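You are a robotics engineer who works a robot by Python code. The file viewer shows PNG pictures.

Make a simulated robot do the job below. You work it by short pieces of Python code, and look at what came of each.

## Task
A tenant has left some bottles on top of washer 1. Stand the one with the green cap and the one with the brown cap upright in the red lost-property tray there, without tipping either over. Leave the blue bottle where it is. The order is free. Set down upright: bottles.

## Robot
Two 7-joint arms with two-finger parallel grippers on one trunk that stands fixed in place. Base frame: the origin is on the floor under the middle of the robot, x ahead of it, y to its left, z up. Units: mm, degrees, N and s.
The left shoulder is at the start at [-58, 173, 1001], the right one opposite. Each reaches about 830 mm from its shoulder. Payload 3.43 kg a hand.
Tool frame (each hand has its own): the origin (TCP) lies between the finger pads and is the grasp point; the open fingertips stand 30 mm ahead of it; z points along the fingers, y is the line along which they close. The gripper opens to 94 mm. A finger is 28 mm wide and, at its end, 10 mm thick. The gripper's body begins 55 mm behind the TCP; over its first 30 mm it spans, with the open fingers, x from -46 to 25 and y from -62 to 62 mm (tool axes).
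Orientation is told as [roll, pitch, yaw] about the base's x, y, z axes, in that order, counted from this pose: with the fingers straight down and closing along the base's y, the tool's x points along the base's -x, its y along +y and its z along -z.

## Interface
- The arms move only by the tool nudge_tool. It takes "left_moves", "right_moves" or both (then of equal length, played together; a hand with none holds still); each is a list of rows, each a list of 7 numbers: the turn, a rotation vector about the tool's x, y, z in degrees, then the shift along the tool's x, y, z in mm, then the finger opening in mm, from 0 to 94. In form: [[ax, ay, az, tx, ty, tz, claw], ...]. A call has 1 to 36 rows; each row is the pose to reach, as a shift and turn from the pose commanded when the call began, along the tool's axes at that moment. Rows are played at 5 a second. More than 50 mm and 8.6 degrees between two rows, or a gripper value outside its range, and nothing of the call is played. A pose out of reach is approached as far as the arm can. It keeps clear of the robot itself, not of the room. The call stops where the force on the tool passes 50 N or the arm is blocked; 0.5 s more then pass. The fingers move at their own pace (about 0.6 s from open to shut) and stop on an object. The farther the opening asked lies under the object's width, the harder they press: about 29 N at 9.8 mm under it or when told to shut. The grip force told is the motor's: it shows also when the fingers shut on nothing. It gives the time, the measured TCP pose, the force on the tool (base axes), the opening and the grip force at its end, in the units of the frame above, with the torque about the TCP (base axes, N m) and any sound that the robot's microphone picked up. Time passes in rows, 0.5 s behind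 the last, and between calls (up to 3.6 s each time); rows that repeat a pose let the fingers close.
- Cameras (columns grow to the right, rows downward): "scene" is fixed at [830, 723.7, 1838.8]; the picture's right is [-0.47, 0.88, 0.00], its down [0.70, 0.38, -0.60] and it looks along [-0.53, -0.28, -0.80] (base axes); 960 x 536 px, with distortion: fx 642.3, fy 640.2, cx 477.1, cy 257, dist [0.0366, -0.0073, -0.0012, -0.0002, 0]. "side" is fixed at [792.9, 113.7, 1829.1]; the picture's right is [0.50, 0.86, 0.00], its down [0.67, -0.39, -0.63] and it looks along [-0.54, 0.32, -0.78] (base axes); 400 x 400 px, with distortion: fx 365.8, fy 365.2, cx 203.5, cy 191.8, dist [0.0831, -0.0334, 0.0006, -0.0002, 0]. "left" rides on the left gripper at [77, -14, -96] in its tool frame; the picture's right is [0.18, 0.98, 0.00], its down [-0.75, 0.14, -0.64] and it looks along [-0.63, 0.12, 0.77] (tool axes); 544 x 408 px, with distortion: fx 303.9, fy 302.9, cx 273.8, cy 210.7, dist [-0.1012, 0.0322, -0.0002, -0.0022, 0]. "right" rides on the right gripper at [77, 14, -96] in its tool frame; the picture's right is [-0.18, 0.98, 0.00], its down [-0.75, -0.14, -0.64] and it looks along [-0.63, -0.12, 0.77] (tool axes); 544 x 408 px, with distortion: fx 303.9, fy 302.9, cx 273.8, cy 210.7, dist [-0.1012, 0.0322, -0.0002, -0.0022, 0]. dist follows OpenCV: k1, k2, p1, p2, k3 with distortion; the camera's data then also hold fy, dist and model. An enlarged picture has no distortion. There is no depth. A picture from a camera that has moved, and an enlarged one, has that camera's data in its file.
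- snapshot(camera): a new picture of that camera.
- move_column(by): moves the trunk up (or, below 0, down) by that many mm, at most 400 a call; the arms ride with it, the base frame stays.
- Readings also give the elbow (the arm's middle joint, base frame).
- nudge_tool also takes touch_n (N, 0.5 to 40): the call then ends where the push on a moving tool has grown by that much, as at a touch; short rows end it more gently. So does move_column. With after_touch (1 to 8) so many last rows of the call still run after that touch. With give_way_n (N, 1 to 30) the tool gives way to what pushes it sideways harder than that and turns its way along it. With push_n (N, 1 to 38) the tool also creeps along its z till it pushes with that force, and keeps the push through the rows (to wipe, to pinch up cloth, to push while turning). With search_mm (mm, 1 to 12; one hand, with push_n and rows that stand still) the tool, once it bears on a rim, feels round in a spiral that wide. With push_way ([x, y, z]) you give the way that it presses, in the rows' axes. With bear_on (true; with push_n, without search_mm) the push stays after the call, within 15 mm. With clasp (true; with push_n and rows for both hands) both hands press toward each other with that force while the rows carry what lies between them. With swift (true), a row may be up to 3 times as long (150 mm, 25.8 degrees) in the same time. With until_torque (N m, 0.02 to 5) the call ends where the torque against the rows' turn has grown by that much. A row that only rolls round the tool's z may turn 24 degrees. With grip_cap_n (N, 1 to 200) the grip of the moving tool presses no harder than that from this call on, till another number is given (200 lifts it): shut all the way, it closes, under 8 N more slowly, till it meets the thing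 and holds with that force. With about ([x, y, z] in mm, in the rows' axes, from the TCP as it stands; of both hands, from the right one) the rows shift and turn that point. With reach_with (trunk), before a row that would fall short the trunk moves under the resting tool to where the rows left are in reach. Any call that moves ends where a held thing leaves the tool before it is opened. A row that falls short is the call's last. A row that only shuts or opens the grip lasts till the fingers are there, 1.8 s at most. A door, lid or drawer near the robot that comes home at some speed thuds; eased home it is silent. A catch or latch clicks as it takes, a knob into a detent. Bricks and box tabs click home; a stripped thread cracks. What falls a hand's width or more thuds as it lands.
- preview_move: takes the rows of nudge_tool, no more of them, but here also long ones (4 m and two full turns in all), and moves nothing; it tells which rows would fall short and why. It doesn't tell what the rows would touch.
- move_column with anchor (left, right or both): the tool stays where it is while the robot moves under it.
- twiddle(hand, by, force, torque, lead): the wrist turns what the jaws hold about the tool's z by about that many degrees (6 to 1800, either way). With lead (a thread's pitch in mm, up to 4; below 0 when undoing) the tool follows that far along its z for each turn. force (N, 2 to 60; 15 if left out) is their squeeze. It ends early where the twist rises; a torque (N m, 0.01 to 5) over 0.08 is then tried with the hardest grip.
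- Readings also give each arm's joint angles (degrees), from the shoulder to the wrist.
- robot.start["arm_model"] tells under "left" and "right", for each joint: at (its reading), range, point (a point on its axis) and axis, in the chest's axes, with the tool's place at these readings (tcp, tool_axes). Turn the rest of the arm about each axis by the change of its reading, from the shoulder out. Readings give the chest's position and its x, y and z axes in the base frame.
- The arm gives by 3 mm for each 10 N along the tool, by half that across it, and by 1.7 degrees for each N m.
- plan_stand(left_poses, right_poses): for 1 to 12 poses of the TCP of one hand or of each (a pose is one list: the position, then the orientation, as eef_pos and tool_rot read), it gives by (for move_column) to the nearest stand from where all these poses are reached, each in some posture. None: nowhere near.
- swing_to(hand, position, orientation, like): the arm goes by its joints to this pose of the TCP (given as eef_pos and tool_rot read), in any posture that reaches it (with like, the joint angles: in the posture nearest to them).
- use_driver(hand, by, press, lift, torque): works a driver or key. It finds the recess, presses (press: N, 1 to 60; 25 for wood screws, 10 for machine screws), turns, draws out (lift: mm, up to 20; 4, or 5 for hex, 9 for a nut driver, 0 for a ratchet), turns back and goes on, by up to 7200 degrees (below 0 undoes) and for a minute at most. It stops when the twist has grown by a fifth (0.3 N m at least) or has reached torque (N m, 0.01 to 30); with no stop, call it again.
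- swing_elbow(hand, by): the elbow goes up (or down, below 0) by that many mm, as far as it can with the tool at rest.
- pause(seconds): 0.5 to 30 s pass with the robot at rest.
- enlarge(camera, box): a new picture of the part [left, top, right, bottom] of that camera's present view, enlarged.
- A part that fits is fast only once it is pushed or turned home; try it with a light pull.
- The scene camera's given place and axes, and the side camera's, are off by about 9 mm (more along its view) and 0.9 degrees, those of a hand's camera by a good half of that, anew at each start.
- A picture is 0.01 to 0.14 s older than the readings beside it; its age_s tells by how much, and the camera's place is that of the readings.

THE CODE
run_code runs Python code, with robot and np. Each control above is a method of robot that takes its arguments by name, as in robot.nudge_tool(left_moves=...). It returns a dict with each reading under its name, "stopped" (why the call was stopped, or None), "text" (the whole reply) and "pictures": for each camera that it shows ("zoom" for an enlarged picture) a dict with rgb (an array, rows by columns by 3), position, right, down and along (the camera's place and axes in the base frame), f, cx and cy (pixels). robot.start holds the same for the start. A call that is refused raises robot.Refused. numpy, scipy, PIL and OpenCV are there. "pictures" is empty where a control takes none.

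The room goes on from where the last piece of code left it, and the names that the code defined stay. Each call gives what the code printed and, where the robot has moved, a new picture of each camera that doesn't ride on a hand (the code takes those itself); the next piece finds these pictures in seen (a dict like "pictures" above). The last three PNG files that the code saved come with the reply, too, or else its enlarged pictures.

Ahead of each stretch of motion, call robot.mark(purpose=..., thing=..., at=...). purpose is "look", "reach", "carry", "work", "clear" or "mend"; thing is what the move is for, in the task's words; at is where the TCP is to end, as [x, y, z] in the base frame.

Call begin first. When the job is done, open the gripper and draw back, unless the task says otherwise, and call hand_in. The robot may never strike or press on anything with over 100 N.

Request:
begin()

```text
The code runs in /workdir/runs/start0.
t: 0.0
left_eef_pos: [230.7, 280.7, 1253.0]
left_tool_rot: [-0.1, 0.0, 0.0]
left_ft_force: [0.3, 0.7, 0.2]
left_wrist_torque: [0.02, 0.01, 0.0]
left_finger_gap: 93.9
left_finger_force: 0.1
left_joint angles: [32.5, -11.3, 35.8, 69.2, -14.8, 111.8, -4.8]
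left_elbow: [-29.9, 247.6, 1317.4]
right_eef_pos: [295.4, 30.7, 1199.9]
right_tool_rot: [0.0, 0.0, -0.1]
right_ft_force: [-0.7, 0.1, 0.3]
right_wrist_torque: [-0.01, -0.01, -0.02]
right_finger_gap: 94.2
right_finger_force: 0.0
right_joint angles: [-56.9, 24.1, -11.7, 59.0, -15.7, 105.4, 41.2]
right_elbow: [81.3, -145.9, 1293.8]
trunk travel left (down, up): [-278.0, 57.0]
chest position: [-88.8, 0.1, 1004.9]
chest axes: [[0.9895, 0.0002, -0.1445], [-0.0002, 1.0, 0.0], [0.1445, 0.0, 0.9895]]
at 0 s; pictures: scene, side
```

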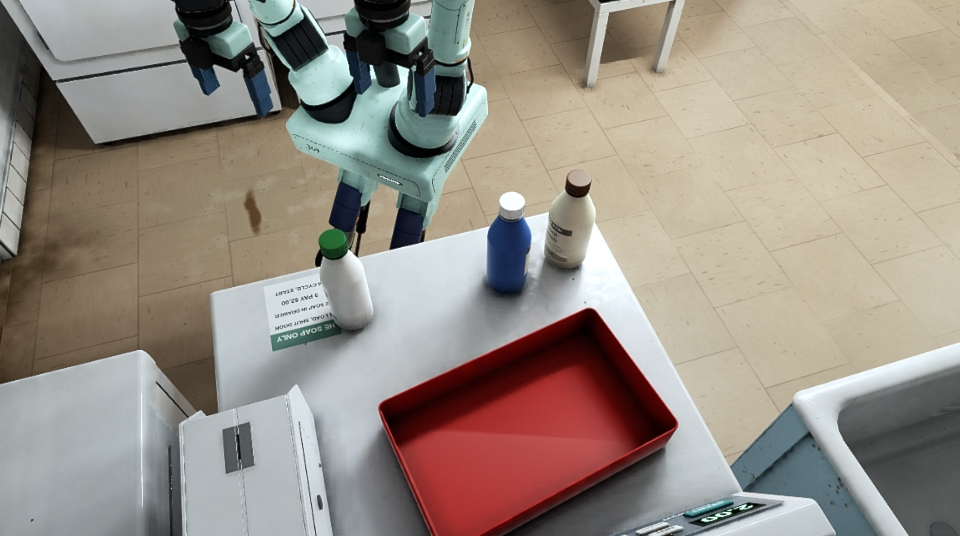

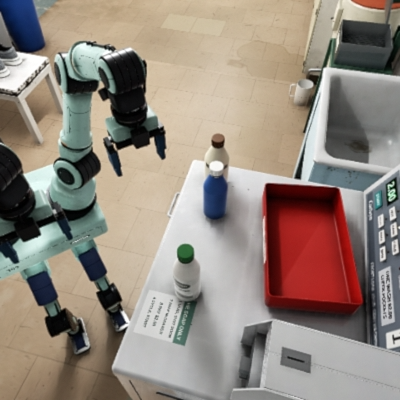

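```python
import numpy as np, cv2
from PIL import Image
print(robot.start.keys())
for k,v in robot.start['pictures'].items():
    print(k,{a:b for a,b in v.items() if a!='rgb'})
print(robot.start['arm_model'])
L=robot.snapshot(camera='left'); R=robot.snapshot(camera='right')
print(L['text'])
for n,p in (('left',L),('right',R)):
    v=p['pictures'][n]
    print({a:b for a,b in v.items() if a!='rgb'})
    Image.fromarray(v['rgb']).resize((1088,816),Image.LANCZOS).save(n+'0.png')
```

```text
dict_keys(['stopped', 'text', 't', 'left_eef_pos', 'left_tool_rot', 'left_ft_force', 'left_wrist_torque', 'left_finger_gap', 'left_finger_force', 'left_joint angles', 'left_elbow', 'right_eef_pos', 'right_tool_rot', 'right_ft_force', 'right_wrist_torque', 'right_finger_gap', 'right_finger_force', 'right_joint angles', 'right_elbow', 'trunk travel left (down, up)', 'chest position', 'chest axes', 'pictures', 'arm_model'])
scene {'position': array([ 830. ,  723.7, 1838.8]), 'right': array([-0.4723,  0.8815,  0.    ]), 'down': array([ 0.7046,  0.3775, -0.6008]), 'along': array([-0.5296, -0.2837, -0.7994]), 'f': 642.3, 'cx': 477.1, 'cy': 257.0, 'fy': 640.2, 'dist': array([ 0.0366, -0.0073, -0.0012, -0.0002,  0.    ]), 'model': 'radial', 'age_s': 0.125}
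right {'position': array([ 220.4,   46.5, 1296.9]), 'right': array([ 1.84e-01,  9.83e-01, -2.00e-04]), 'down': array([ 0.7539, -0.1409,  0.6417]), 'along': array([ 0.6307, -0.1182, -0.7669]), 'f': 303.9, 'cx': 273.8, 'cy': 210.7, 'fy': 302.9, 'dist': array([-0.1012,  0.0322, -0.0002, -0.0022,  0.    ]), 'model': 'radial', 'age_s': 0.039}
left {'position': array([ 154.7,  265.5, 1348.9]), 'right': array([-0.1841,  0.9829, -0.0015]), 'down': array([0.7535, 0.1422, 0.6419]), 'along': array([ 0.631 ,  0.1169, -0.7669]), 'f': 303.9, 'cx': 273.8, 'cy': 210.7, 'fy': 302.9, 'dist': array([-0.1012,  0.0322, -0.0002, -0.0022,  0.    ]), 'model': 'radial', 'age_s': 0.045}
side {'position': array([ 792.9,  113.7, 1829.1]), 'right': array([0.5018, 0.865 , 0.    ]), 'down': array([ 0.6718, -0.3897, -0.6299]), 'along': array([-0.5449,  0.3161, -0.7766]), 'f': 365.8, 'cx': 203.5, 'cy': 191.8, 'fy': 365.2, 'dist': array([ 0.0831, -0.0334,  0.0006, -0.0002,  0.    ]), 'model': 'radial', 'age_s': 0.103}
{'left': {'at': [32.55, -11.32, 35.83, 69.19, -14.77, 111.76, -4.77], 'range': [[-129.0, 129.0], [-84.0, 118.0], [-147.0, 147.0], [2.0, 147.0], [-164.0, 164.0], [-115.0, 115.0], [-172.0, 172.0]], 'point': [[30.0, 119.2, -148.5], [30.0, 173.4, 0.0], [14.0, 196.4, 92.6], [11.6, 249.6, 314.8], [75.8, 264.9, 392.1], [250.2, 280.6, 493.4], [260.4, 280.6, 424.2]], 'axis': [[0.0, 0.3429, 0.9394], [-0.538, 0.7918, -0.2891], [0.1655, -0.237, -0.9573], [0.0477, 0.9715, -0.2323], [-0.862, -0.0774, -0.501], [-0.0825, 0.9965, -0.012], [-0.1449, 0.0, 0.9895]], 'slides': [False, False, False, False, False, False, False], 'tcp': [279.9, 280.6, 290.6], 'tool_axes': [[-0.9895, -0.0003, -0.1449], [-0.0003, 1.0, 0.0], [0.1449, 0.0, -0.9895]]}, 'right': {'at': [-56.89, 24.09, -11.68, 59.01, -15.72, 105.4, 41.25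], 'range': [[-129.0, 129.0], [-84.0, 118.0], [-147.0, 147.0], [2.0, 147.0], [-164.0, 164.0], [-115.0, 115.0], [-172.0, 172.0]], 'point': [[30.0, -119.2, -148.5], [30.0, -173.4, 0.0], [51.6, -172.7, 94.3], [125.2, -144.7, 308.7], [184.6, -97.3, 376.2], [322.0, 31.3, 450.6], [332.1, 31.3, 381.4]], 'axis': [[0.0, 0.3429, -0.9394], [-0.8377, 0.5131, 0.1873], [0.223, 0.0082, 0.9748], [-0.7194, 0.6762, 0.1589], [0.6788, 0.6357, 0.3676], [-0.6525, 0.7518, -0.0953], [0.1446, 0.0001, -0.9895]], 'slides': [False, False, False, False, False, False, False], 'tcp': [351.7, 31.3, 247.8], 'tool_axes': [[-0.9895, -0.0001, -0.1446], [-0.0002, 1.0, 0.0], [0.1446, 0.0001, -0.9895]]}}
taken
{'position': array([ 154.7,  265.5, 1348.9]), 'right': array([-0.1841,  0.9829, -0.0015]), 'down': array([0.7535, 0.1422, 0.6419]), 'along': array([ 0.631 ,  0.1169, -0.7669]), 'f': 303.9, 'cx': 273.8, 'cy': 210.7, 'fy': 302.9, 'dist': array([-0.1012,  0.0322, -0.0002, -0.0022,  0.    ]), 'model': 'radial', 'age_s': 0.045}
{'position': array([ 220.4,   46.5, 1296.9]), 'right': array([ 1.84e-01,  9.83e-01, -2.00e-04]), 'down': array([ 0.7539, -0.1409,  0.6417]), 'along': array([ 0.6307, -0.1182, -0.7669]), 'f': 303.9, 'cx': 273.8, 'cy': 210.7, 'fy': 302.9, 'dist': array([-0.1012,  0.0322, -0.0002, -0.0022,  0.    ]), 'model': 'radial', 'age_s': 0.039}
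at 0 s; pictures: left0.png, right0.png
```

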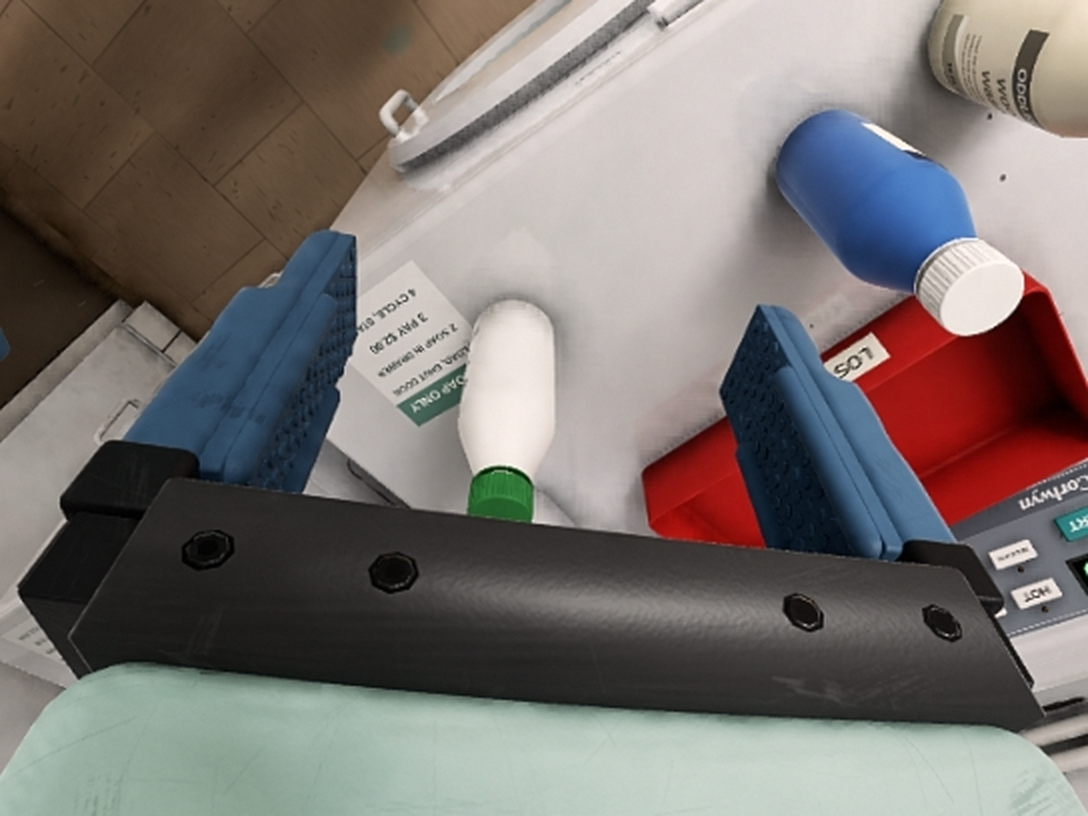

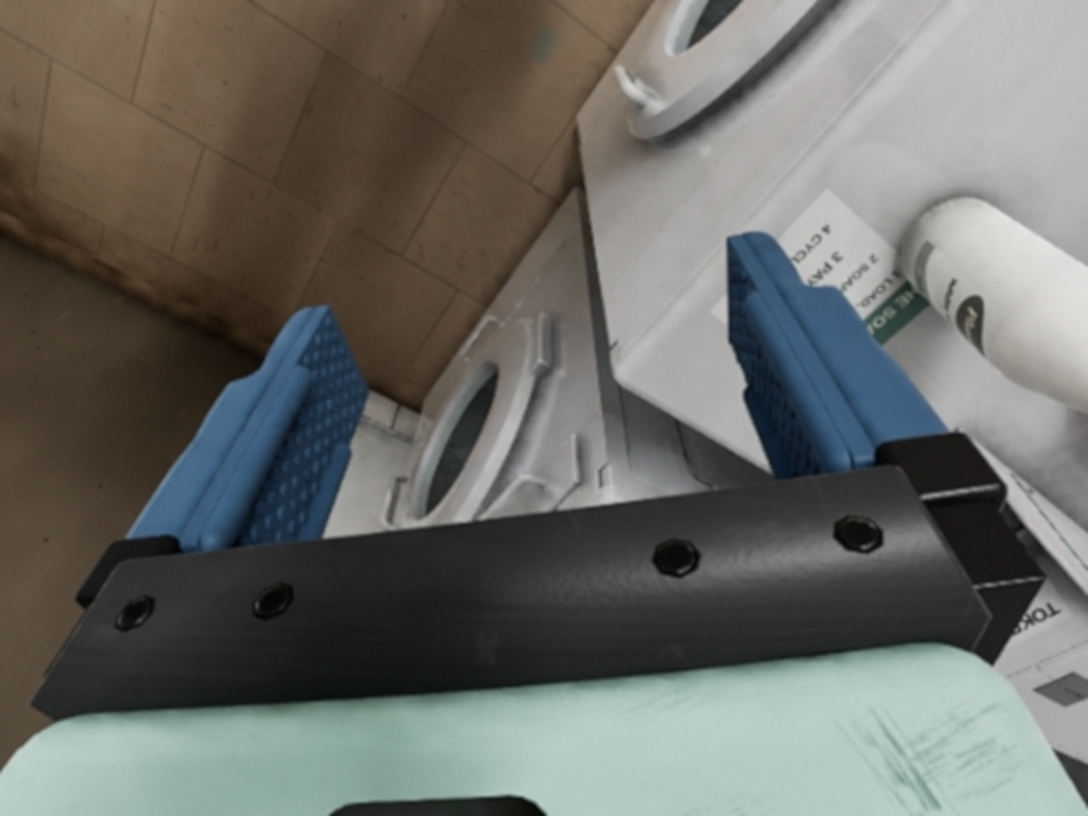

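```python
Z={}
def zoom(name,cam,box):
    r=robot.enlarge(camera=cam,box=box)
    p=r['pictures']['zoom']; Z[name]=p
    Image.fromarray(p['rgb']).save(name+'.png')
    print(name,p['rgb'].shape,{a:b for a,b in p.items() if a!='rgb'})
    return p
zoom('sc_g','scene',[280,215,410,345])
zoom('sc_b','scene',[470,160,610,300])
zoom('si_b','side',[165,125,265,225]);
```

```text
sc_g (538, 960, 3) {'position': array([ 830. ,  723.7, 1838.8]), 'right': array([-0.4723,  0.8815,  0.    ]), 'down': array([ 0.7046,  0.3775, -0.6008]), 'along': array([-0.5296, -0.2837, -0.7994]), 'f': 2650.0, 'cx': 1023.3, 'cy': 173.6, 'age_s': 0.125}
sc_b (538, 960, 3) {'position': array([ 830. ,  723.7, 1838.8]), 'right': array([-0.4723,  0.8815,  0.    ]), 'down': array([ 0.7046,  0.3775, -0.6008]), 'along': array([-0.5296, -0.2837, -0.7994]), 'f': 2461.0, 'cx': 239.2, 'cy': 372.4, 'age_s': 0.125}
si_b (400, 400, 3) {'position': array([ 792.9,  113.7, 1829.1]), 'right': array([0.5018, 0.865 , 0.    ]), 'down': array([ 0.6718, -0.3897, -0.6299]), 'along': array([-0.5449,  0.3161, -0.7766]), 'f': 1464.1, 'cx': 154.1, 'cy': 267.0, 'age_s': 0.103}
at 0 s; pictures: sc_g.png, sc_b.png, si_b.png
```

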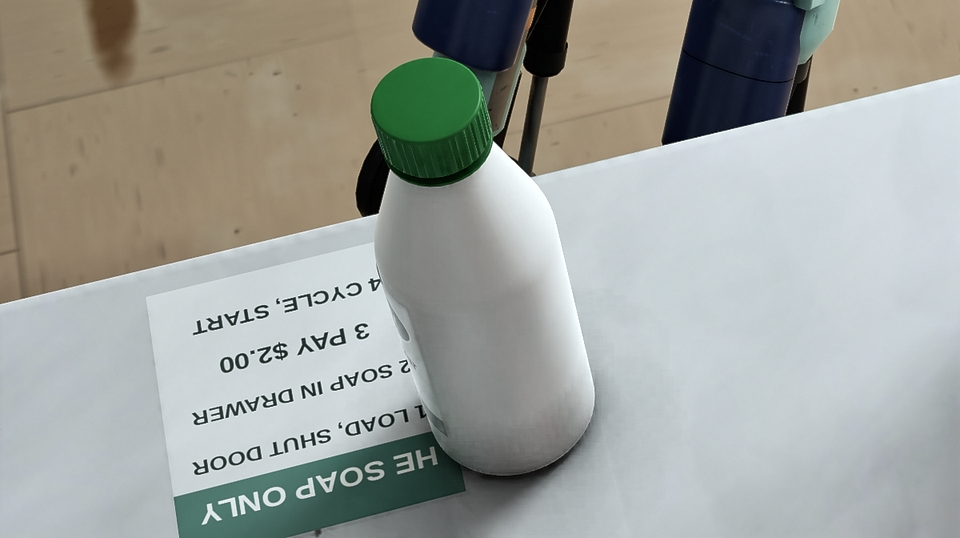

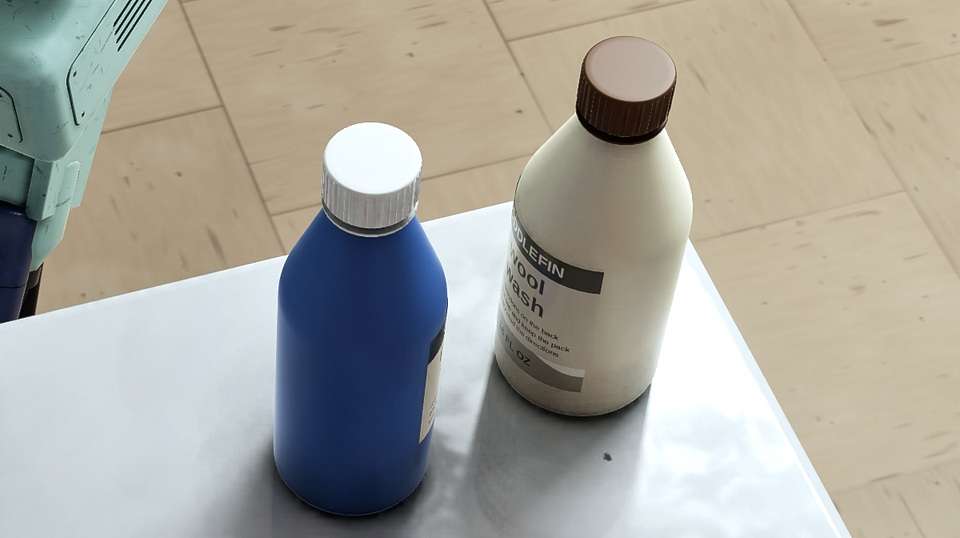

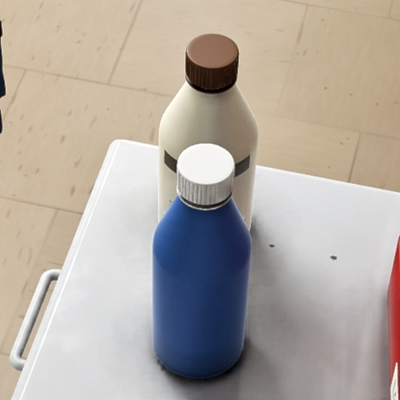

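```python
zoom('si_g','side',[140,225,230,315])
zoom('si_t','side',[240,165,400,325])
zoom('sc_t','scene',[360,290,700,536]);
```

```text
si_g (400, 400, 3) {'position': array([ 792.9,  113.7, 1829.1]), 'right': array([0.5018, 0.865 , 0.    ]), 'down': array([ 0.6718, -0.3897, -0.6299]), 'along': array([-0.5449,  0.3161, -0.7766]), 'f': 1630.8, 'cx': 282.0, 'cy': -146.3, 'age_s': 0.103}
si_t (400, 400, 3) {'position': array([ 792.9,  113.7, 1829.1]), 'right': array([0.5018, 0.865 , 0.    ]), 'down': array([ 0.6718, -0.3897, -0.6299]), 'along': array([-0.5449,  0.3161, -0.7766]), 'f': 922.1, 'cx': -88.2, 'cy': 67.4, 'age_s': 0.103}
sc_t (538, 960, 3) {'position': array([ 830. ,  723.7, 1838.8]), 'right': array([-0.4723,  0.8815,  0.    ]), 'down': array([ 0.7046,  0.3775, -0.6008]), 'along': array([-0.5296, -0.2837, -0.7994]), 'f': 1407.4, 'cx': 364.8, 'cy': -72.7, 'age_s': 0.125}
at 0 s; pictures: si_g.png, si_t.png, sc_t.png
```

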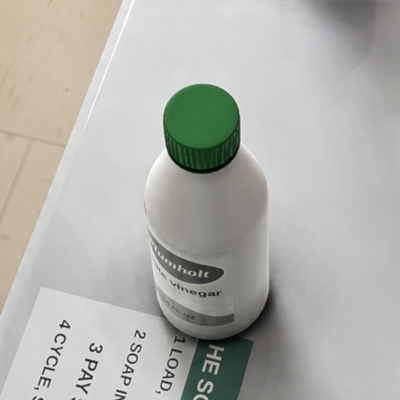

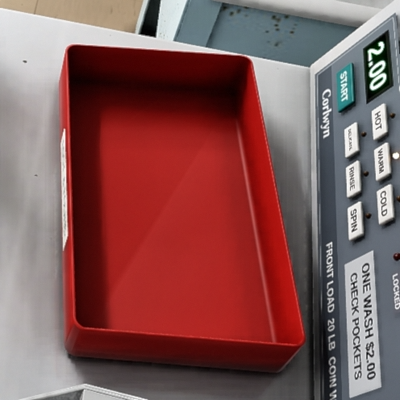

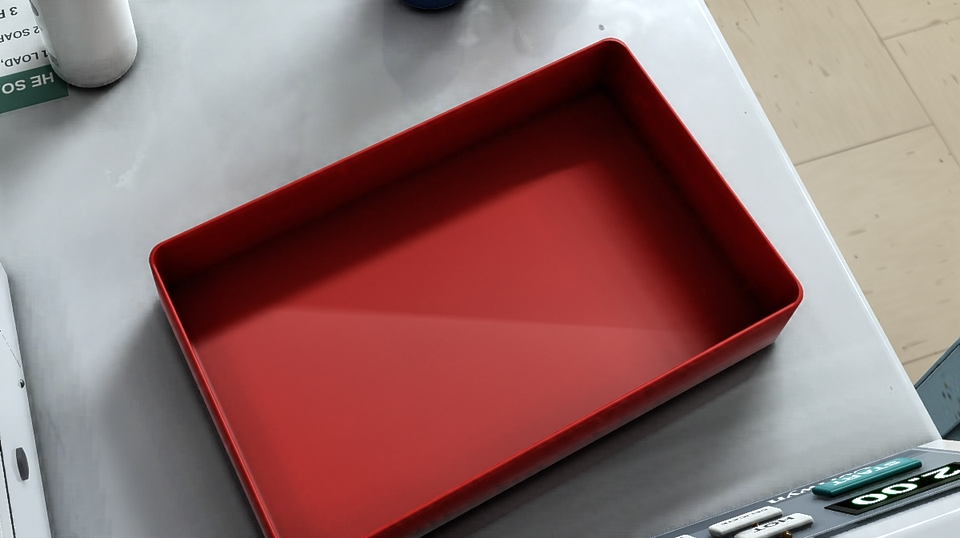

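```python
def ray(p,u,v):
    f=p['f']; fy=p.get('fy',f)
    if 'dist' in p and p['dist'] is not None:
        K=np.array([[f,0,p['cx']],[0,fy,p['cy']],[0,0,1]])
        x,y=cv2.undistortPoints(np.array([[[u,v]]],float),K,np.array(p['dist']))[0,0]
    else:
        x=(u-p['cx'])/f; y=(v-p['cy'])/fy
    d=x*p['right']+y*p['down']+p['along']
    return np.array(p['position'],float),d/np.linalg.norm(d)
def tri(*obs):
    A=np.zeros((3,3));b=np.zeros(3);rs=[]
    for p,u,v in obs:
        o,d=ray(p,u,v);M=np.eye(3)-np.outer(d,d);A+=M;b+=M@o;rs.append((o,M))
    X=np.linalg.solve(A,b)
    return X.round(1),[round(float(np.linalg.norm(M@(X-o))),1) for o,M in rs]
def onz(p,u,v,z):
    o,d=ray(p,u,v);return (o+d*(z-o[2])/d[2]).round(1)
def proj(p,X):
    X=np.atleast_2d(np.array(X,float))-p['position']
    c=np.stack([X@p['right'],X@p['down'],X@p['along']],1)
    f=p['f'];fy=p.get('fy',f)
    K=np.array([[f,0,p['cx']],[0,fy,p['cy']],[0,0,1]])
    d=np.array(p['dist'],float) if 'dist' in p else np.zeros(5)
    return cv2.projectPoints(c,np.zeros(3),np.zeros(3),K,d)[0][:,0]
L0=L['pictures']['left'];R0=R['pictures']['right']
SC=robot.start['pictures']['scene'];SI=robot.start['pictures']['side']
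print('green',tri((Z['sc_g'],426,99),(Z['si_g'],201,116)))
print('brown',tri((Z['sc_b'],630,69),(Z['si_b'],212,50)))
print('blue',tri((Z['sc_b'],372,158),(Z['si_b'],205.5,163)), tri((Z['sc_b'],372,158),(Z['si_b'],205.5,163),(L0,979/2,291/2)))
print('spot',tri((Z['sc_b'],607,457),(Z['si_b'],333.5,258)),tri((Z['sc_b'],607,457),(Z['si_b'],333.5,258),(L0,1003/2,177/2)))
print('label c1',tri((Z['sc_g'],146,297),(R0,710/2,316/2)))
print('label c2',tri((Z['si_g'],41,287),(L0,413/2,261/2),(R0,829/2,189/2)))
print('label c3',tri((Z['si_g'],253,340),(Z['sc_g'],466,490)))
print('tray FL',tri((Z['sc_t'],616,36),(Z['si_t'],66,44)))
print('tray BL',tri((Z['sc_t'],806,296),(Z['si_t'],252,56)))
print('tray FR',tri((Z['sc_t'],147,252),(Z['si_t'],73,328)))
```

```text
green (array([ 429.7,  279.8, 1135. ]), [1.6, 1.6])
brown (array([ 146.9,  535.8, 1122.4]), [0.1, 0.1])
blue (array([ 246.7,  469.4, 1132.9]), [0.6, 0.6]) (array([ 237.6,  470. , 1123. ]), [4.4, 4.5, 3.2])
spot (array([248.4, 579.9, 989.3]), [12.4, 12.4]) (array([223.3, 584.9, 957.3]), [13.9, 20.1, 9.3])
label c1 (array([453.2, 115. , 929.4]), [5.1, 5.1])
label c2 (array([371. , 197.8, 921.8]), [3.0, 3.9, 3.1])
label c3 (array([468.6, 284.2, 936.5]), [2.7, 2.7])
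tray FL (array([272.5, 627.1, 998.6]), [1.4, 1.4])
tray BL (array([396.6, 804.1, 999.4]), [0.8, 0.8])
tray FR (array([563. , 424.6, 996.9]), [3.0, 3.0])
at 0 s; pictures: none, as the robot has not moved
```

```python
zoom('l_g','left',[160,115,320,275])
zoom('l_b','left',[364,0,544,180])
zoom('r_g','right',[344,70,544,220]);
```

```text
l_g (410, 544, 3) {'position': array([ 154.7,  265.5, 1348.9]), 'right': array([-0.1841,  0.9829, -0.0015]), 'down': array([0.7535, 0.1422, 0.6419]), 'along': array([ 0.631 ,  0.1169, -0.7669]), 'f': 760.0, 'cx': 358.5, 'cy': 245.3, 'age_s': 0.045}
l_b (410, 544, 3) {'position': array([ 154.7,  265.5, 1348.9]), 'right': array([-0.1841,  0.9829, -0.0015]), 'down': array([0.7535, 0.1422, 0.6419]), 'along': array([ 0.631 ,  0.1169, -0.7669]), 'f': 624.4, 'cx': -86.8, 'cy': 473.5, 'age_s': 0.045}
r_g (410, 544, 3) {'position': array([ 220.4,   46.5, 1296.9]), 'right': array([ 1.84e-01,  9.83e-01, -2.00e-04]), 'down': array([ 0.7539, -0.1409,  0.6417]), 'along': array([ 0.6307, -0.1182, -0.7669]), 'f': 739.5, 'cx': -172.1, 'cy': 378.8, 'age_s': 0.039}
at 0 s; pictures: l_g.png, l_b.png, r_g.png
```

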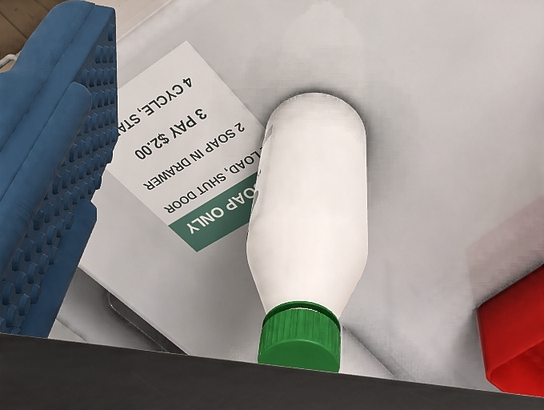

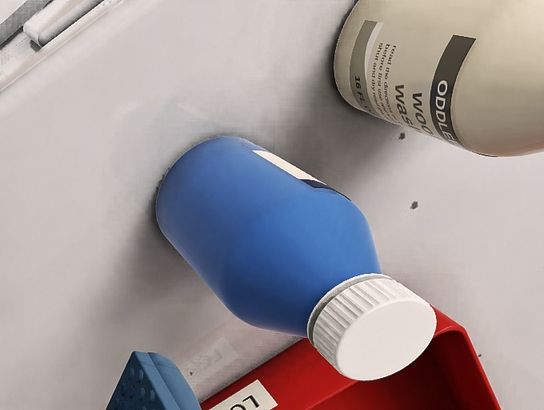

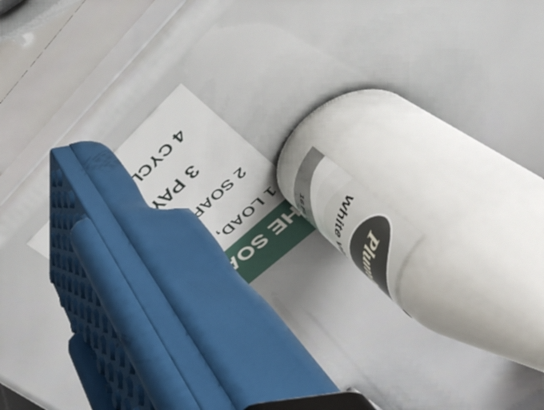

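```python
zoom('sc_h','scene',[160,0,460,170])
zoom('si_h','side',[70,60,200,190])
zoom('si_c','side',[220,280,400,400]);
```

```text
sc_h (538, 960, 3) {'position': array([ 830. ,  723.7, 1838.8]), 'right': array([-0.4723,  0.8815,  0.    ]), 'down': array([ 0.7046,  0.3775, -0.6008]), 'along': array([-0.5296, -0.2837, -0.7994]), 'f': 2034.3, 'cx': 1004.1, 'cy': 810.8, 'age_s': 0.125}
si_h (400, 400, 3) {'position': array([ 792.9,  113.7, 1829.1]), 'right': array([0.5018, 0.865 , 0.    ]), 'down': array([ 0.6718, -0.3897, -0.6299]), 'along': array([-0.5449,  0.3161, -0.7766]), 'f': 1134.8, 'cx': 410.2, 'cy': 405.5, 'age_s': 0.103}
si_c (400, 400, 3) {'position': array([ 792.9,  113.7, 1829.1]), 'right': array([0.5018, 0.865 , 0.    ]), 'down': array([ 0.6718, -0.3897, -0.6299]), 'along': array([-0.5449,  0.3161, -0.7766]), 'f': 832.3, 'cx': -36.9, 'cy': -64.9, 'age_s': 0.103}
at 0 s; pictures: sc_h.png, si_h.png, si_c.png
```

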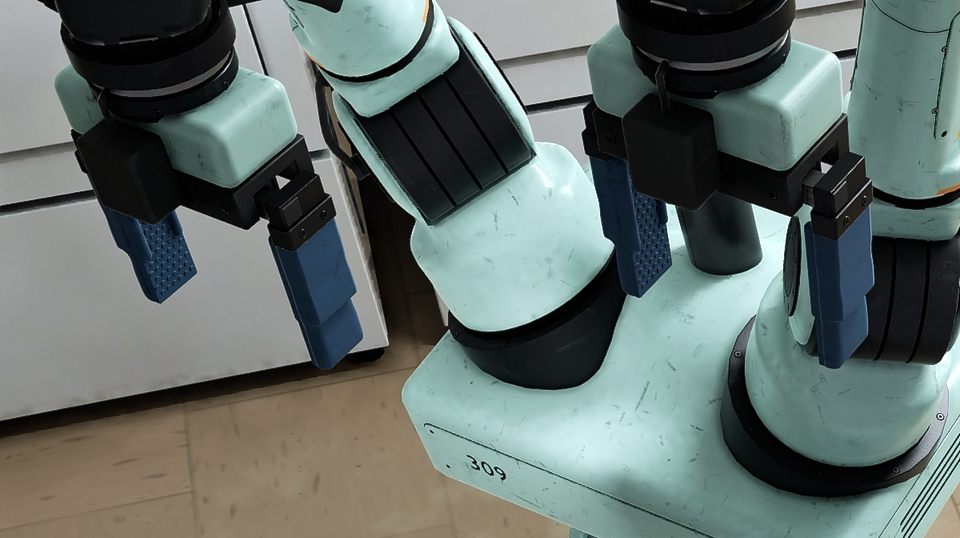

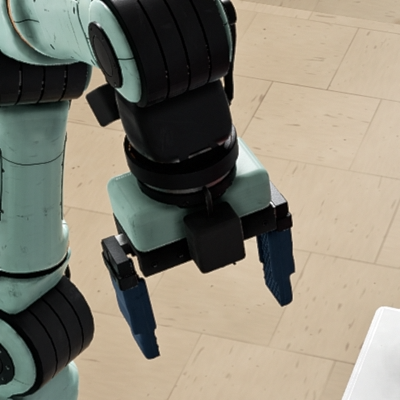

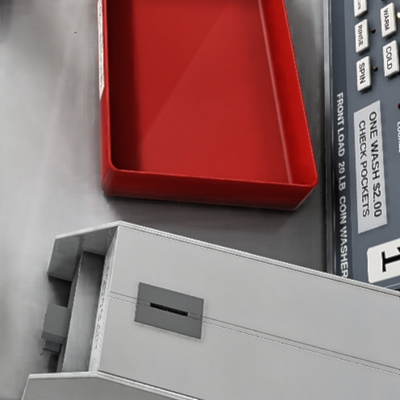

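```python
from scipy.optimize import least_squares
from scipy.spatial.transform import Rotation as Rot
Z['SC']=SC;Z['SI']=SI;Z['L0']=L0;Z['R0']=R0
def camof(n):
    n=n.lower()
    return 'scene' if n.startswith('sc') else 'side' if n.startswith('si') else 'left' if n.startswith('l') else 'right'
cams=['scene','side','left','right']
def corr(p,c):
    B=np.stack([p['right'],p['down'],p['along']],1)
    B2=B@Rot.from_rotvec(np.radians(c[3:])).as_matrix()
    q=dict(p);q['position']=p['position']+B@c[:3];q['right'],q['down'],q['along']=B2.T
    return q
feats={
'green':[('sc_g',426,99),('si_g',201,116)],
'brown':[('sc_b',630,69),('si_b',212,50)],
'blue':[('sc_b',372,158),('si_b',205.5,163),('l_b',386,340)],
'T_spotA':[('sc_b',607,457),('si_b',272,245),('l_b',402,136)],
'T_spotB':[('sc_t',601,27),('si_b',333.5,258),('l_b',414,205)],
'T_c2':[('si_g',41,287),('l_g',186,40),('r_g',181,83)],
'T_c1':[('sc_g',146,297),('r_g',27,244)],
'T_c3':[('si_g',253,340),('sc_g',466,490)],
'T_c4':[('l_g',197,252),('SC',272,351)],
'R_FL':[('sc_t',613,38),('si_t',68,46)],
'R_BL':[('sc_t',803,294),('si_t',250,58)],
'R_FR':[('sc_t',150,254),('si_t',76,326)],
}
known={'lf_r':([230.7,280.7-52,1223],[('sc_h',650,281),('si_h',150,350)]),
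'lf_l':([230.7,280.7+52,1223],[('sc_h',845,350),('si_h',279,294)]),
'rf_r':([295.4,30.7-52,1169.9],[('sc_h',172,286)]),
'rf_l':([295.4,30.7+52,1169.9],[('sc_h',339,352)])}
def BA(feats,known):
    names=list(feats)
    X0=np.array([tri(*[(Z[n],u,v) for n,u,v in feats[k]])[0] for k in names])
    def res(x,show=False):
        C={c:x[6*i:6*i+6] for i,c in enumerate(cams)}
        zt,zr=x[24:26];X=x[26:].reshape(-1,3);r=[]
        for c in cams:
            s=1 if c in('scene','side') else .55
            r+=list(C[c][:3]/(np.array([4.5,4.5,7])*s))+list(C[c][3:]/(.52*s))
        for k,P in zip(names,X):
            for n,u,v in feats[k]:
                e=(proj(corr(Z[n],C[camof(n)]),P)[0]-[u,v]);r+=list(e/1.2)
                if show:print(k,n,e.round(1),P.round(1))
            if k.startswith('T_'):r.append((P[2]-zt)/.5)
            if k.startswith('R_'):r.append((P[2]-zr)/1)
        for k,(P,ob) in known.items():
            for n,u,v in ob:
                e=(proj(corr(Z[n],C[camof(n)]),P)[0]-[u,v]);r+=list(e/5)
                if show:print(k,n,e.round(1))
        return np.array(r)
    s=least_squares(res,np.r_[np.zeros(24),930,998,X0.ravel()])
    res(s.x,True)
    cov=np.linalg.inv(s.jac.T@s.jac);sd=np.sqrt(np.diag(cov))
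    print('zt,zr',s.x[24:26],sd[24:26],'sd',sd[26:35].round(1))
    C={c:s.x[6*i:6*i+6] for i,c in enumerate(cams)}
    print({c:v.round(2) for c,v in C.items()})
    return C,dict(zip(names,s.x[26:].reshape(-1,3))),s.x[24],s.x[25]
C,P,zt,zr=BA(feats,known)
```

```text
green sc_g [-0.1  0.1] [ 424.1  286.  1119.9]
green si_g [-0.1 -0.2] [ 424.1  286.  1119.9]
brown sc_b [ 0.1 -0.1] [ 139.4  545.7 1108.7]
brown si_b [0.1 0.2] [ 139.4  545.7 1108.7]
blue sc_b [ 0.3 -0.4] [ 240.4  478.4 1119.6]
blue si_b [0.2 0.4] [ 240.4  478.4 1119.6]
blue l_b [-0.2  0.1] [ 240.4  478.4 1119.6]
T_spotA sc_b [-0.2 -0. ] [186.7 581.3 917.4]
T_spotA si_b [0.1 0.2] [186.7 581.3 917.4]
T_spotA l_b [ 0.3 -0.1] [186.7 581.3 917.4]
T_spotB sc_t [-0.7  0.2] [222.2 617.3 917.3]
T_spotB si_b [ 0.1 -0.6] [222.2 617.3 917.3]
T_spotB l_b [0.2 0.1] [222.2 617.3 917.3]
T_c2 si_g [-0.2 -0.2] [372.5 198.  917.3]
T_c2 l_g [-0.1  0.2] [372.5 198.  917.3]
T_c2 r_g [0.1 0. ] [372.5 198.  917.3]
T_c1 sc_g [0.  0.2] [450.5 120.6 917.5]
T_c1 r_g [-0.2 -0.2] [450.5 120.6 917.5]
T_c3 si_g [-0.2  0.2] [463.9 290.6 917.4]
T_c3 sc_g [0.2 0.1] [463.9 290.6 917.4]
T_c4 l_g [-0.3 -0. ] [542.1 212.6 917.4]
T_c4 SC [0.6 0.5] [542.1 212.6 917.4]
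R_FL sc_t [ 0.1 -0. ] [272.5 636.9 987.2]
R_FL si_t [-0.1  0.2] [272.5 636.9 987.2]
R_BL sc_t [-0.1  0.7] [393.9 813.2 987.3]
R_BL si_t [-0.9 -0.8] [393.9 813.2 987.3]
R_FR sc_t [ 0.1 -0.8] [562.4 435.7 986.9]
R_FR si_t [0.9 0.6] [562.4 435.7 986.9]
lf_r sc_h [-0.8 -1. ]
lf_r si_h [ 0.4 -4.4]
lf_l sc_h [-1.9  0.9]
lf_l si_h [ 2.  -0.2]
rf_r sc_h [1.1 0.3]
rf_l sc_h [-0.6 -0.1]
zt,zr [917.38599296 987.17629351] [2.69628315 2.83466766] sd [1.5 1.3 2.1 2.5 2.  2.4 1.7 1.7 1.8]
{'scene': array([ 1.8 ,  0.99,  5.49, -0.36,  0.53,  0.12]), 'side': array([ 2.54,  0.04, -1.66, -0.13,  0.1 , -0.13]), 'left': array([-1.12,  1.92, -2.5 , -0.08,  0.02,  0.12]), 'right': array([-0.01, -1.2 , -0.97,  0.14,  0.  , -0.01])}
at 0 s; pictures: none, as the robot has not moved
```

```python
def cz(n): return corr(Z[n],C[camof(n)])
def circ(c,r,z): 
    a=np.linspace(0,2*np.pi,60);return np.c_[c[0]+r*np.cos(a),c[1]+r*np.sin(a),np.full(60,z)]
def overlay(p,curves,fn,s=1):
    im=np.array(Image.fromarray(p['rgb']).resize((p['rgb'].shape[1]*s,p['rgb'].shape[0]*s),Image.LANCZOS))
    for cv in curves:
        q=(proj(p,cv)+.5)*s-.5
        cv2.polylines(im,[np.round(q*16).astype(np.int32)],False,(255,0,255),1,cv2.LINE_AA,4)
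    Image.fromarray(im).save(fn)
def bottle(c,rc=18.5,hc=21,rb=32,z0=None):
    z0=zt if z0 is None else z0
    return [circ(c,rc,c[2]),circ(c,rc,c[2]-hc),circ(c,rb,z0+3),circ(c,rb,c[2]-70)]
overlay(cz('sc_g'),bottle(P['green']),'o1.png')
overlay(cz('sc_b'),bottle(P['brown'],rb=36)+bottle(P['blue'],rb=35),'o2.png')
overlay(cz('l_g'),bottle(P['green']),'o3.png',2)
print('coin box top corners',tri((cz('si_c'),119,222),(cz('SC'),287,396)),tri((cz('si_c'),96,374),(cz('SC'),180,424)))
print('tray BR',onz(cz('si_t'),303,346,zr))
print('panel foot',onz(cz('si_t'),310,68,zt),onz(cz('si_t'),314,399,zt), tri((cz('si_t'),311,68),(cz('sc_t'),940,440)))
print('washer corners',onz(cz('SC'),210,293,zt),onz(cz('si_b'),116,139,zt))
print('START',tri((cz('si_t'),346,87),(cz('sc_t'),866,475)))
```

```text
coin box top corners (array([ 637.7,  368.6, 1100. ]), [1.5, 1.5]) (array([ 725.2,  280. , 1100. ]), [0.5, 0.5])
tray BR [685.  609.4 987.2]
panel foot [412.6 926.  917.4] [720.9 620.2 917.4] (array([412.3, 927.4, 917.5]), [1.0, 1.0])
washer corners [502.4  49.4 917.4] [ 19.3 529.6 917.4]
START (array([483.5, 878.7, 988. ]), [0.1, 0.1])
at 0 s; pictures: o1.png, o2.png, o3.png
```

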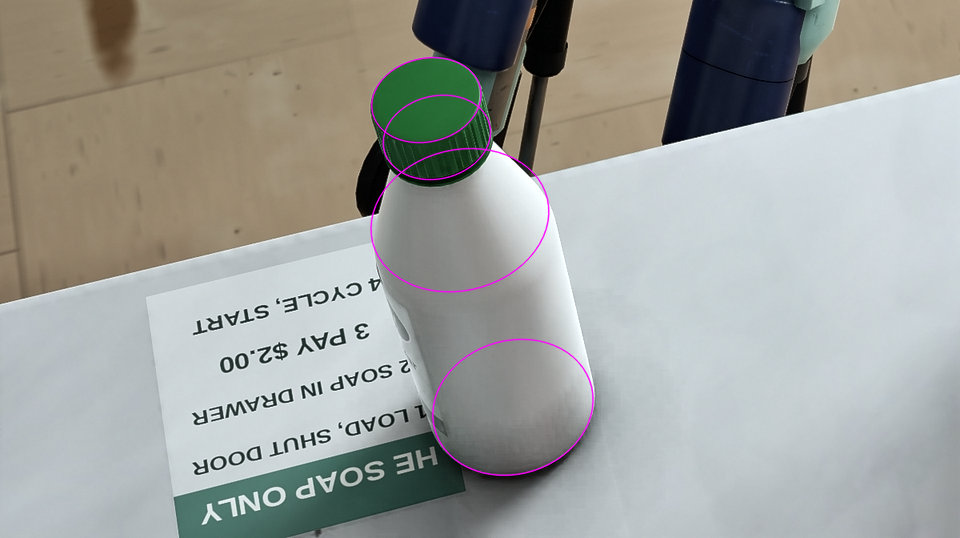

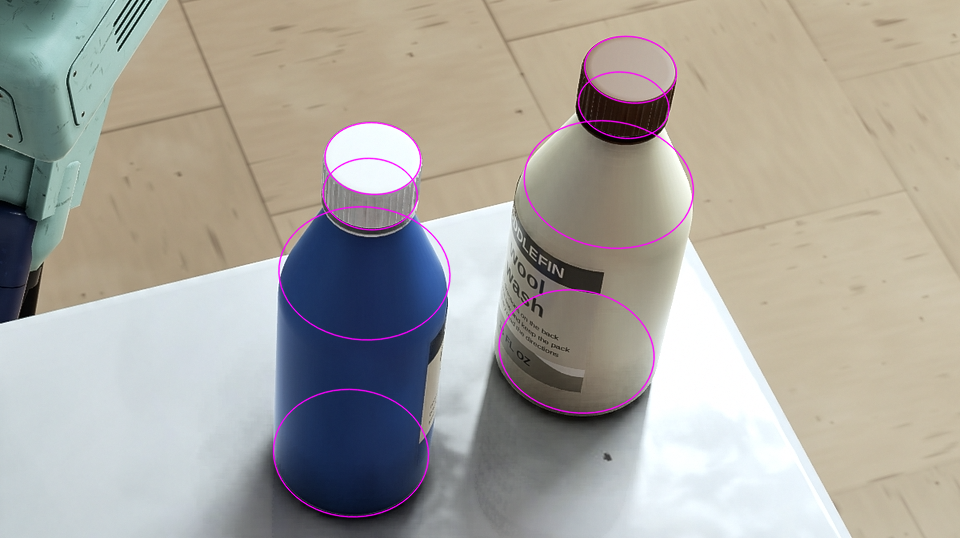

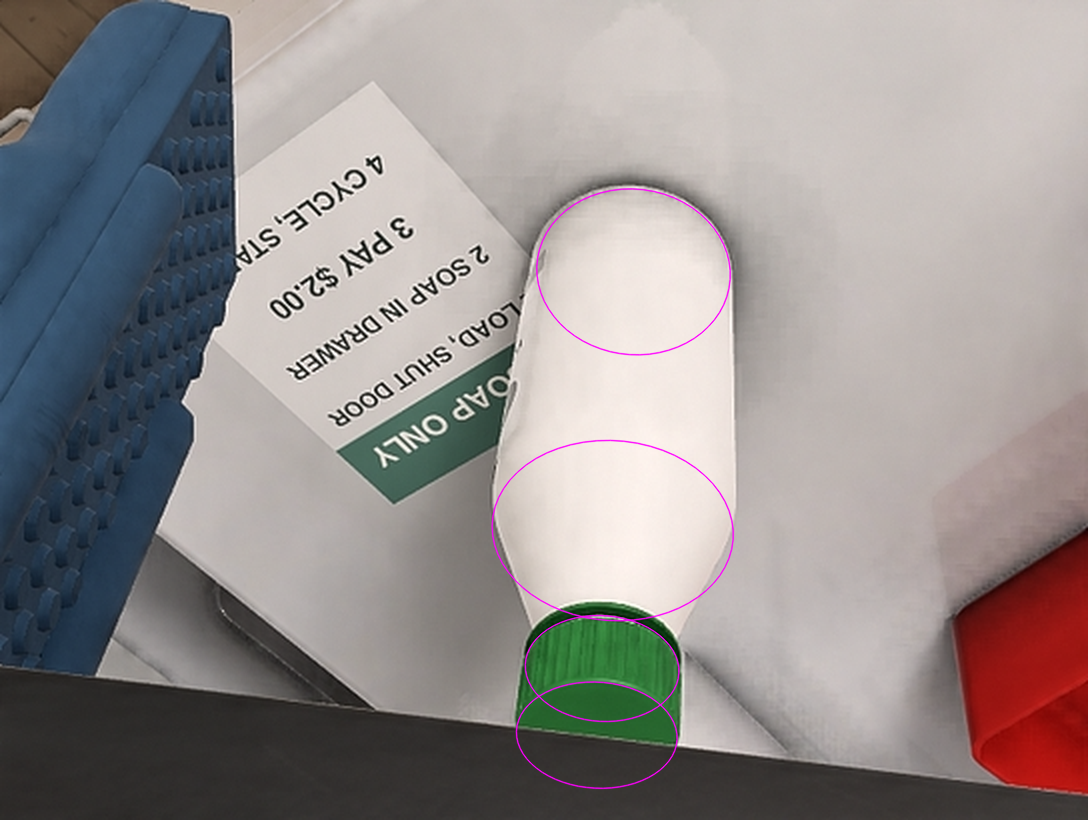

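```python
R0m=np.diag([-1.,1,-1])
def Rm(rpy): return Rot.from_euler('xyz',rpy,degrees=True).as_matrix()@R0m
FR=P['R_FR'][:2];uu=(P['R_FL']-P['R_FR'])[:2];print(np.linalg.norm(uu));uu/=np.linalg.norm(uu);nn=np.array([uu[1],-uu[0]])
print(uu,nn,(P['R_BL'][:2]-FR)@nn)
def tray(u,n): return FR+u*uu+n*nn
gT=tray(130,78);bT=tray(255,78);print(gT,bT)
for th in (0,40,50,55,60,70):
    poses=[[424,286,1116,0,-th,15],[*gT,1210,0,-th,36],[*gT,1118,0,-th,36],[139,546,1105,0,-th,60],[139,546,1200,0,-th,60],[*bT,1200,0,-th,46],[*bT,1107,0,-th,46]]
    try:
        r=robot.plan_stand(left_poses=[[float(a) for a in p] for p in poses]);print(th,r['text'])
    except robot.Refused as e: print(th,'ref',e)
zoom('sc_bn','scene',[535,165,615,220]);zoom('sc_gn','scene',[297,225,377,280])
def prof(c,pr): return [circ(c,r,c[2]-d) for d,r in pr]
overlay(cz('sc_bn'),prof(P['brown'],[(0,19),(20,19.3),(26,19),(45,28),(72,36.5)]),'o1.png')
overlay(cz('sc_gn'),prof(P['green'],[(0,19),(20,19.3),(26,19),(45,26),(72,32.5)]),'o2.png')
```

```text
352.8952097944162
[-0.82154625  0.57014188] [0.57014188 0.82154625] 214.0506818877552
[500.0792115  573.86217236] [397.38593042 645.12990714]
0 by: None
40 by: None
50 by: None
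55 by: None
60 by: None
70 by: 0.0
sc_bn (538, 960, 3) {'position': array([ 830. ,  723.7, 1838.8]), 'right': array([-0.4723,  0.8815,  0.    ]), 'down': array([ 0.7046,  0.3775, -0.6008]), 'along': array([-0.5296, -0.2837, -0.7994]), 'f': 6266.1, 'cx': -473.7, 'cy': 898.6, 'age_s': 0.125}
sc_gn (538, 960, 3) {'position': array([ 830. ,  723.7, 1838.8]), 'right': array([-0.4723,  0.8815,  0.    ]), 'down': array([ 0.7046,  0.3775, -0.6008]), 'along': array([-0.5296, -0.2837, -0.7994]), 'f': 6266.1, 'cx': 1843.4, 'cy': 312.2, 'age_s': 0.125}
at 0 s; pictures: scene, side, sc_gn.png, o1.png, o2.png
```

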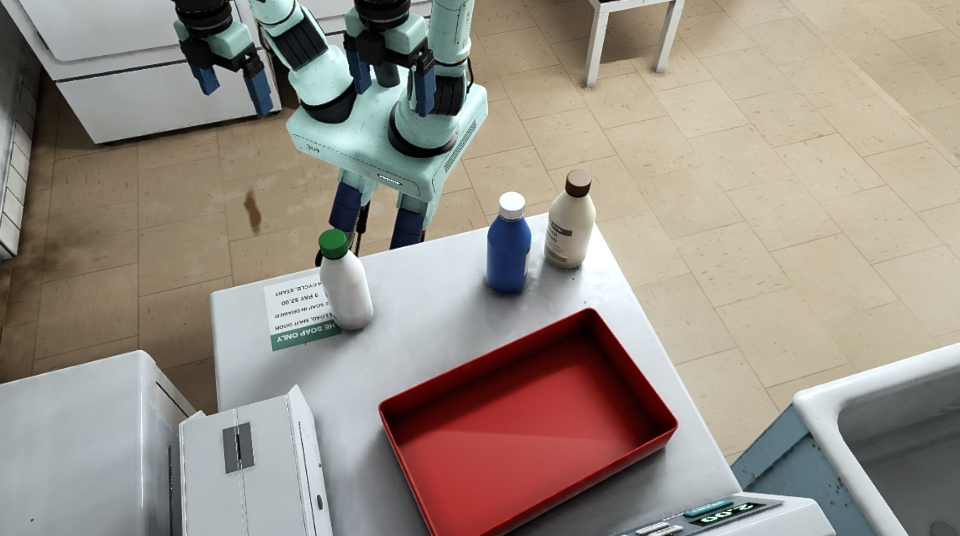

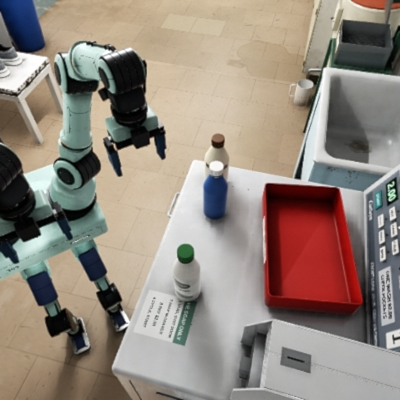

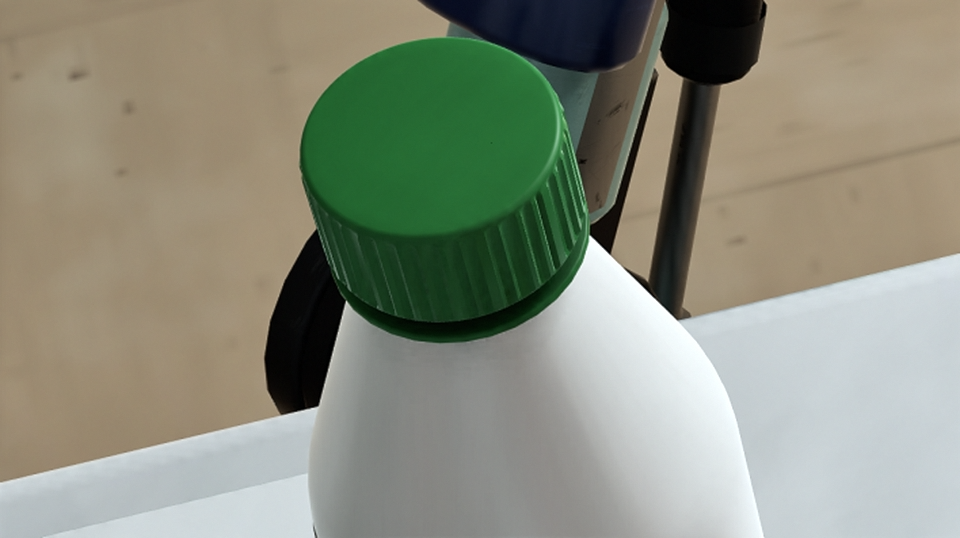

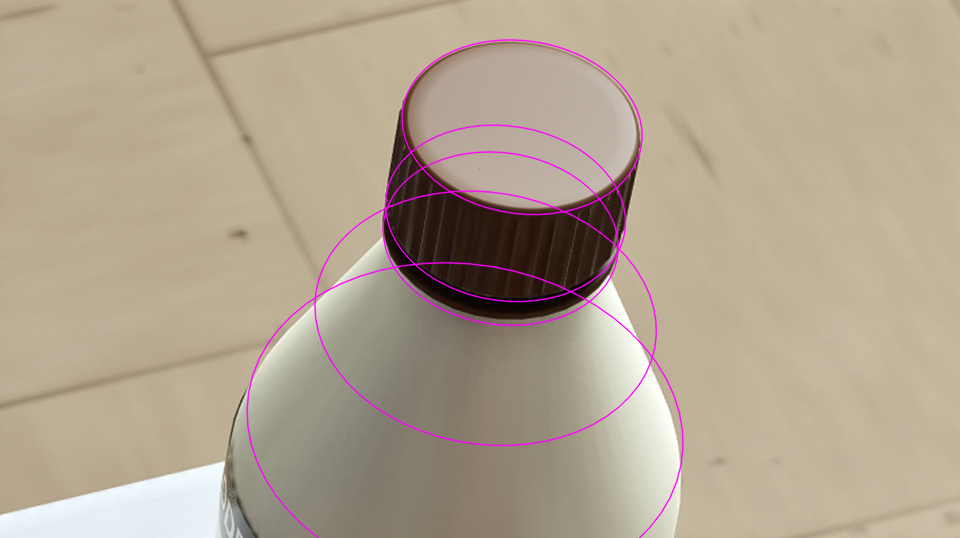

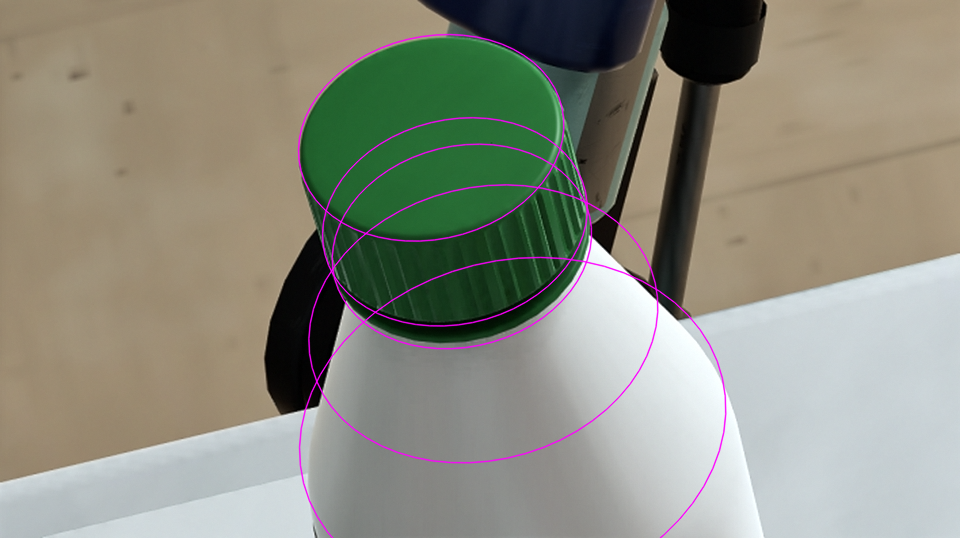

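```python
def rows_from(p0,R0_,poses):
    out=[]
    for p,Rw,g in poses:
        rv=Rot.from_matrix(R0_.T@Rw).as_rotvec(degrees=True)
        out.append([float(x) for x in np.r_[rv,R0_.T@(np.array(p,float)-p0),g]])
    return out
cmd_p=np.array([230.7,280.7,1253.0]);cmd_R=Rm([0,0,0])
def O(th,yaw): return Rm([0,-th,yaw])
for th in (50,55,60,65,70):
    o=[]
    for p in [[424,286,1116,0,-th,15],[*gT,1205,0,-th,36],[*gT,1118,0,-th,36],[139,546,1105,0,-th,60],[139,546,1200,0,-th,60],[*bT,1195,0,-th,46],[*bT,1107,0,-th,46]]:
        o.append(robot.plan_stand(left_poses=[[float(a) for a in p]])['by'])
    print(th,o)
tg,tb=68,60
W=[([380,274,1150],O(tg,15),94),([420,285,1115],O(tg,15),94),([420,285,1205],O(tg,15),94),([495,570,1205],O(tg,36),94),([495,570,1118],O(tg,36),94),([470,550,1220],O(tg,36),94),
([115,504,1200],O(tb,60),94),([137,542,1106],O(tb,60),94),([137,542,1200],O(tb,60),94),([393,641,1200],O(tb,46),94),([393,641,1109],O(tb,46),94),([370,620,1200],O(tb,46),94)]
r=robot.preview_move(left_moves=rows_from(cmd_p,cmd_R,W));print(r)
```

```text
50 [0.0, None, 0.0, 0.0, 0.0, None, 0.0]
55 [0.0, None, 0.0, 0.0, 0.0, 0.0, 0.0]
60 [0.0, None, 0.0, 0.0, 0.0, 0.0, 0.0]
65 [0.0, 0.0, 0.0, 0.0, 0.0, 0.0, 0.0]
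70 [0.0, 0.0, 0.0, 0.0, 0.0, 0.0, 0.0]
{'stopped': None, 'text': 'every row is in reach', 'every row is in reach': '', 'pictures': {}}
at 0 s; pictures: scene, side
```

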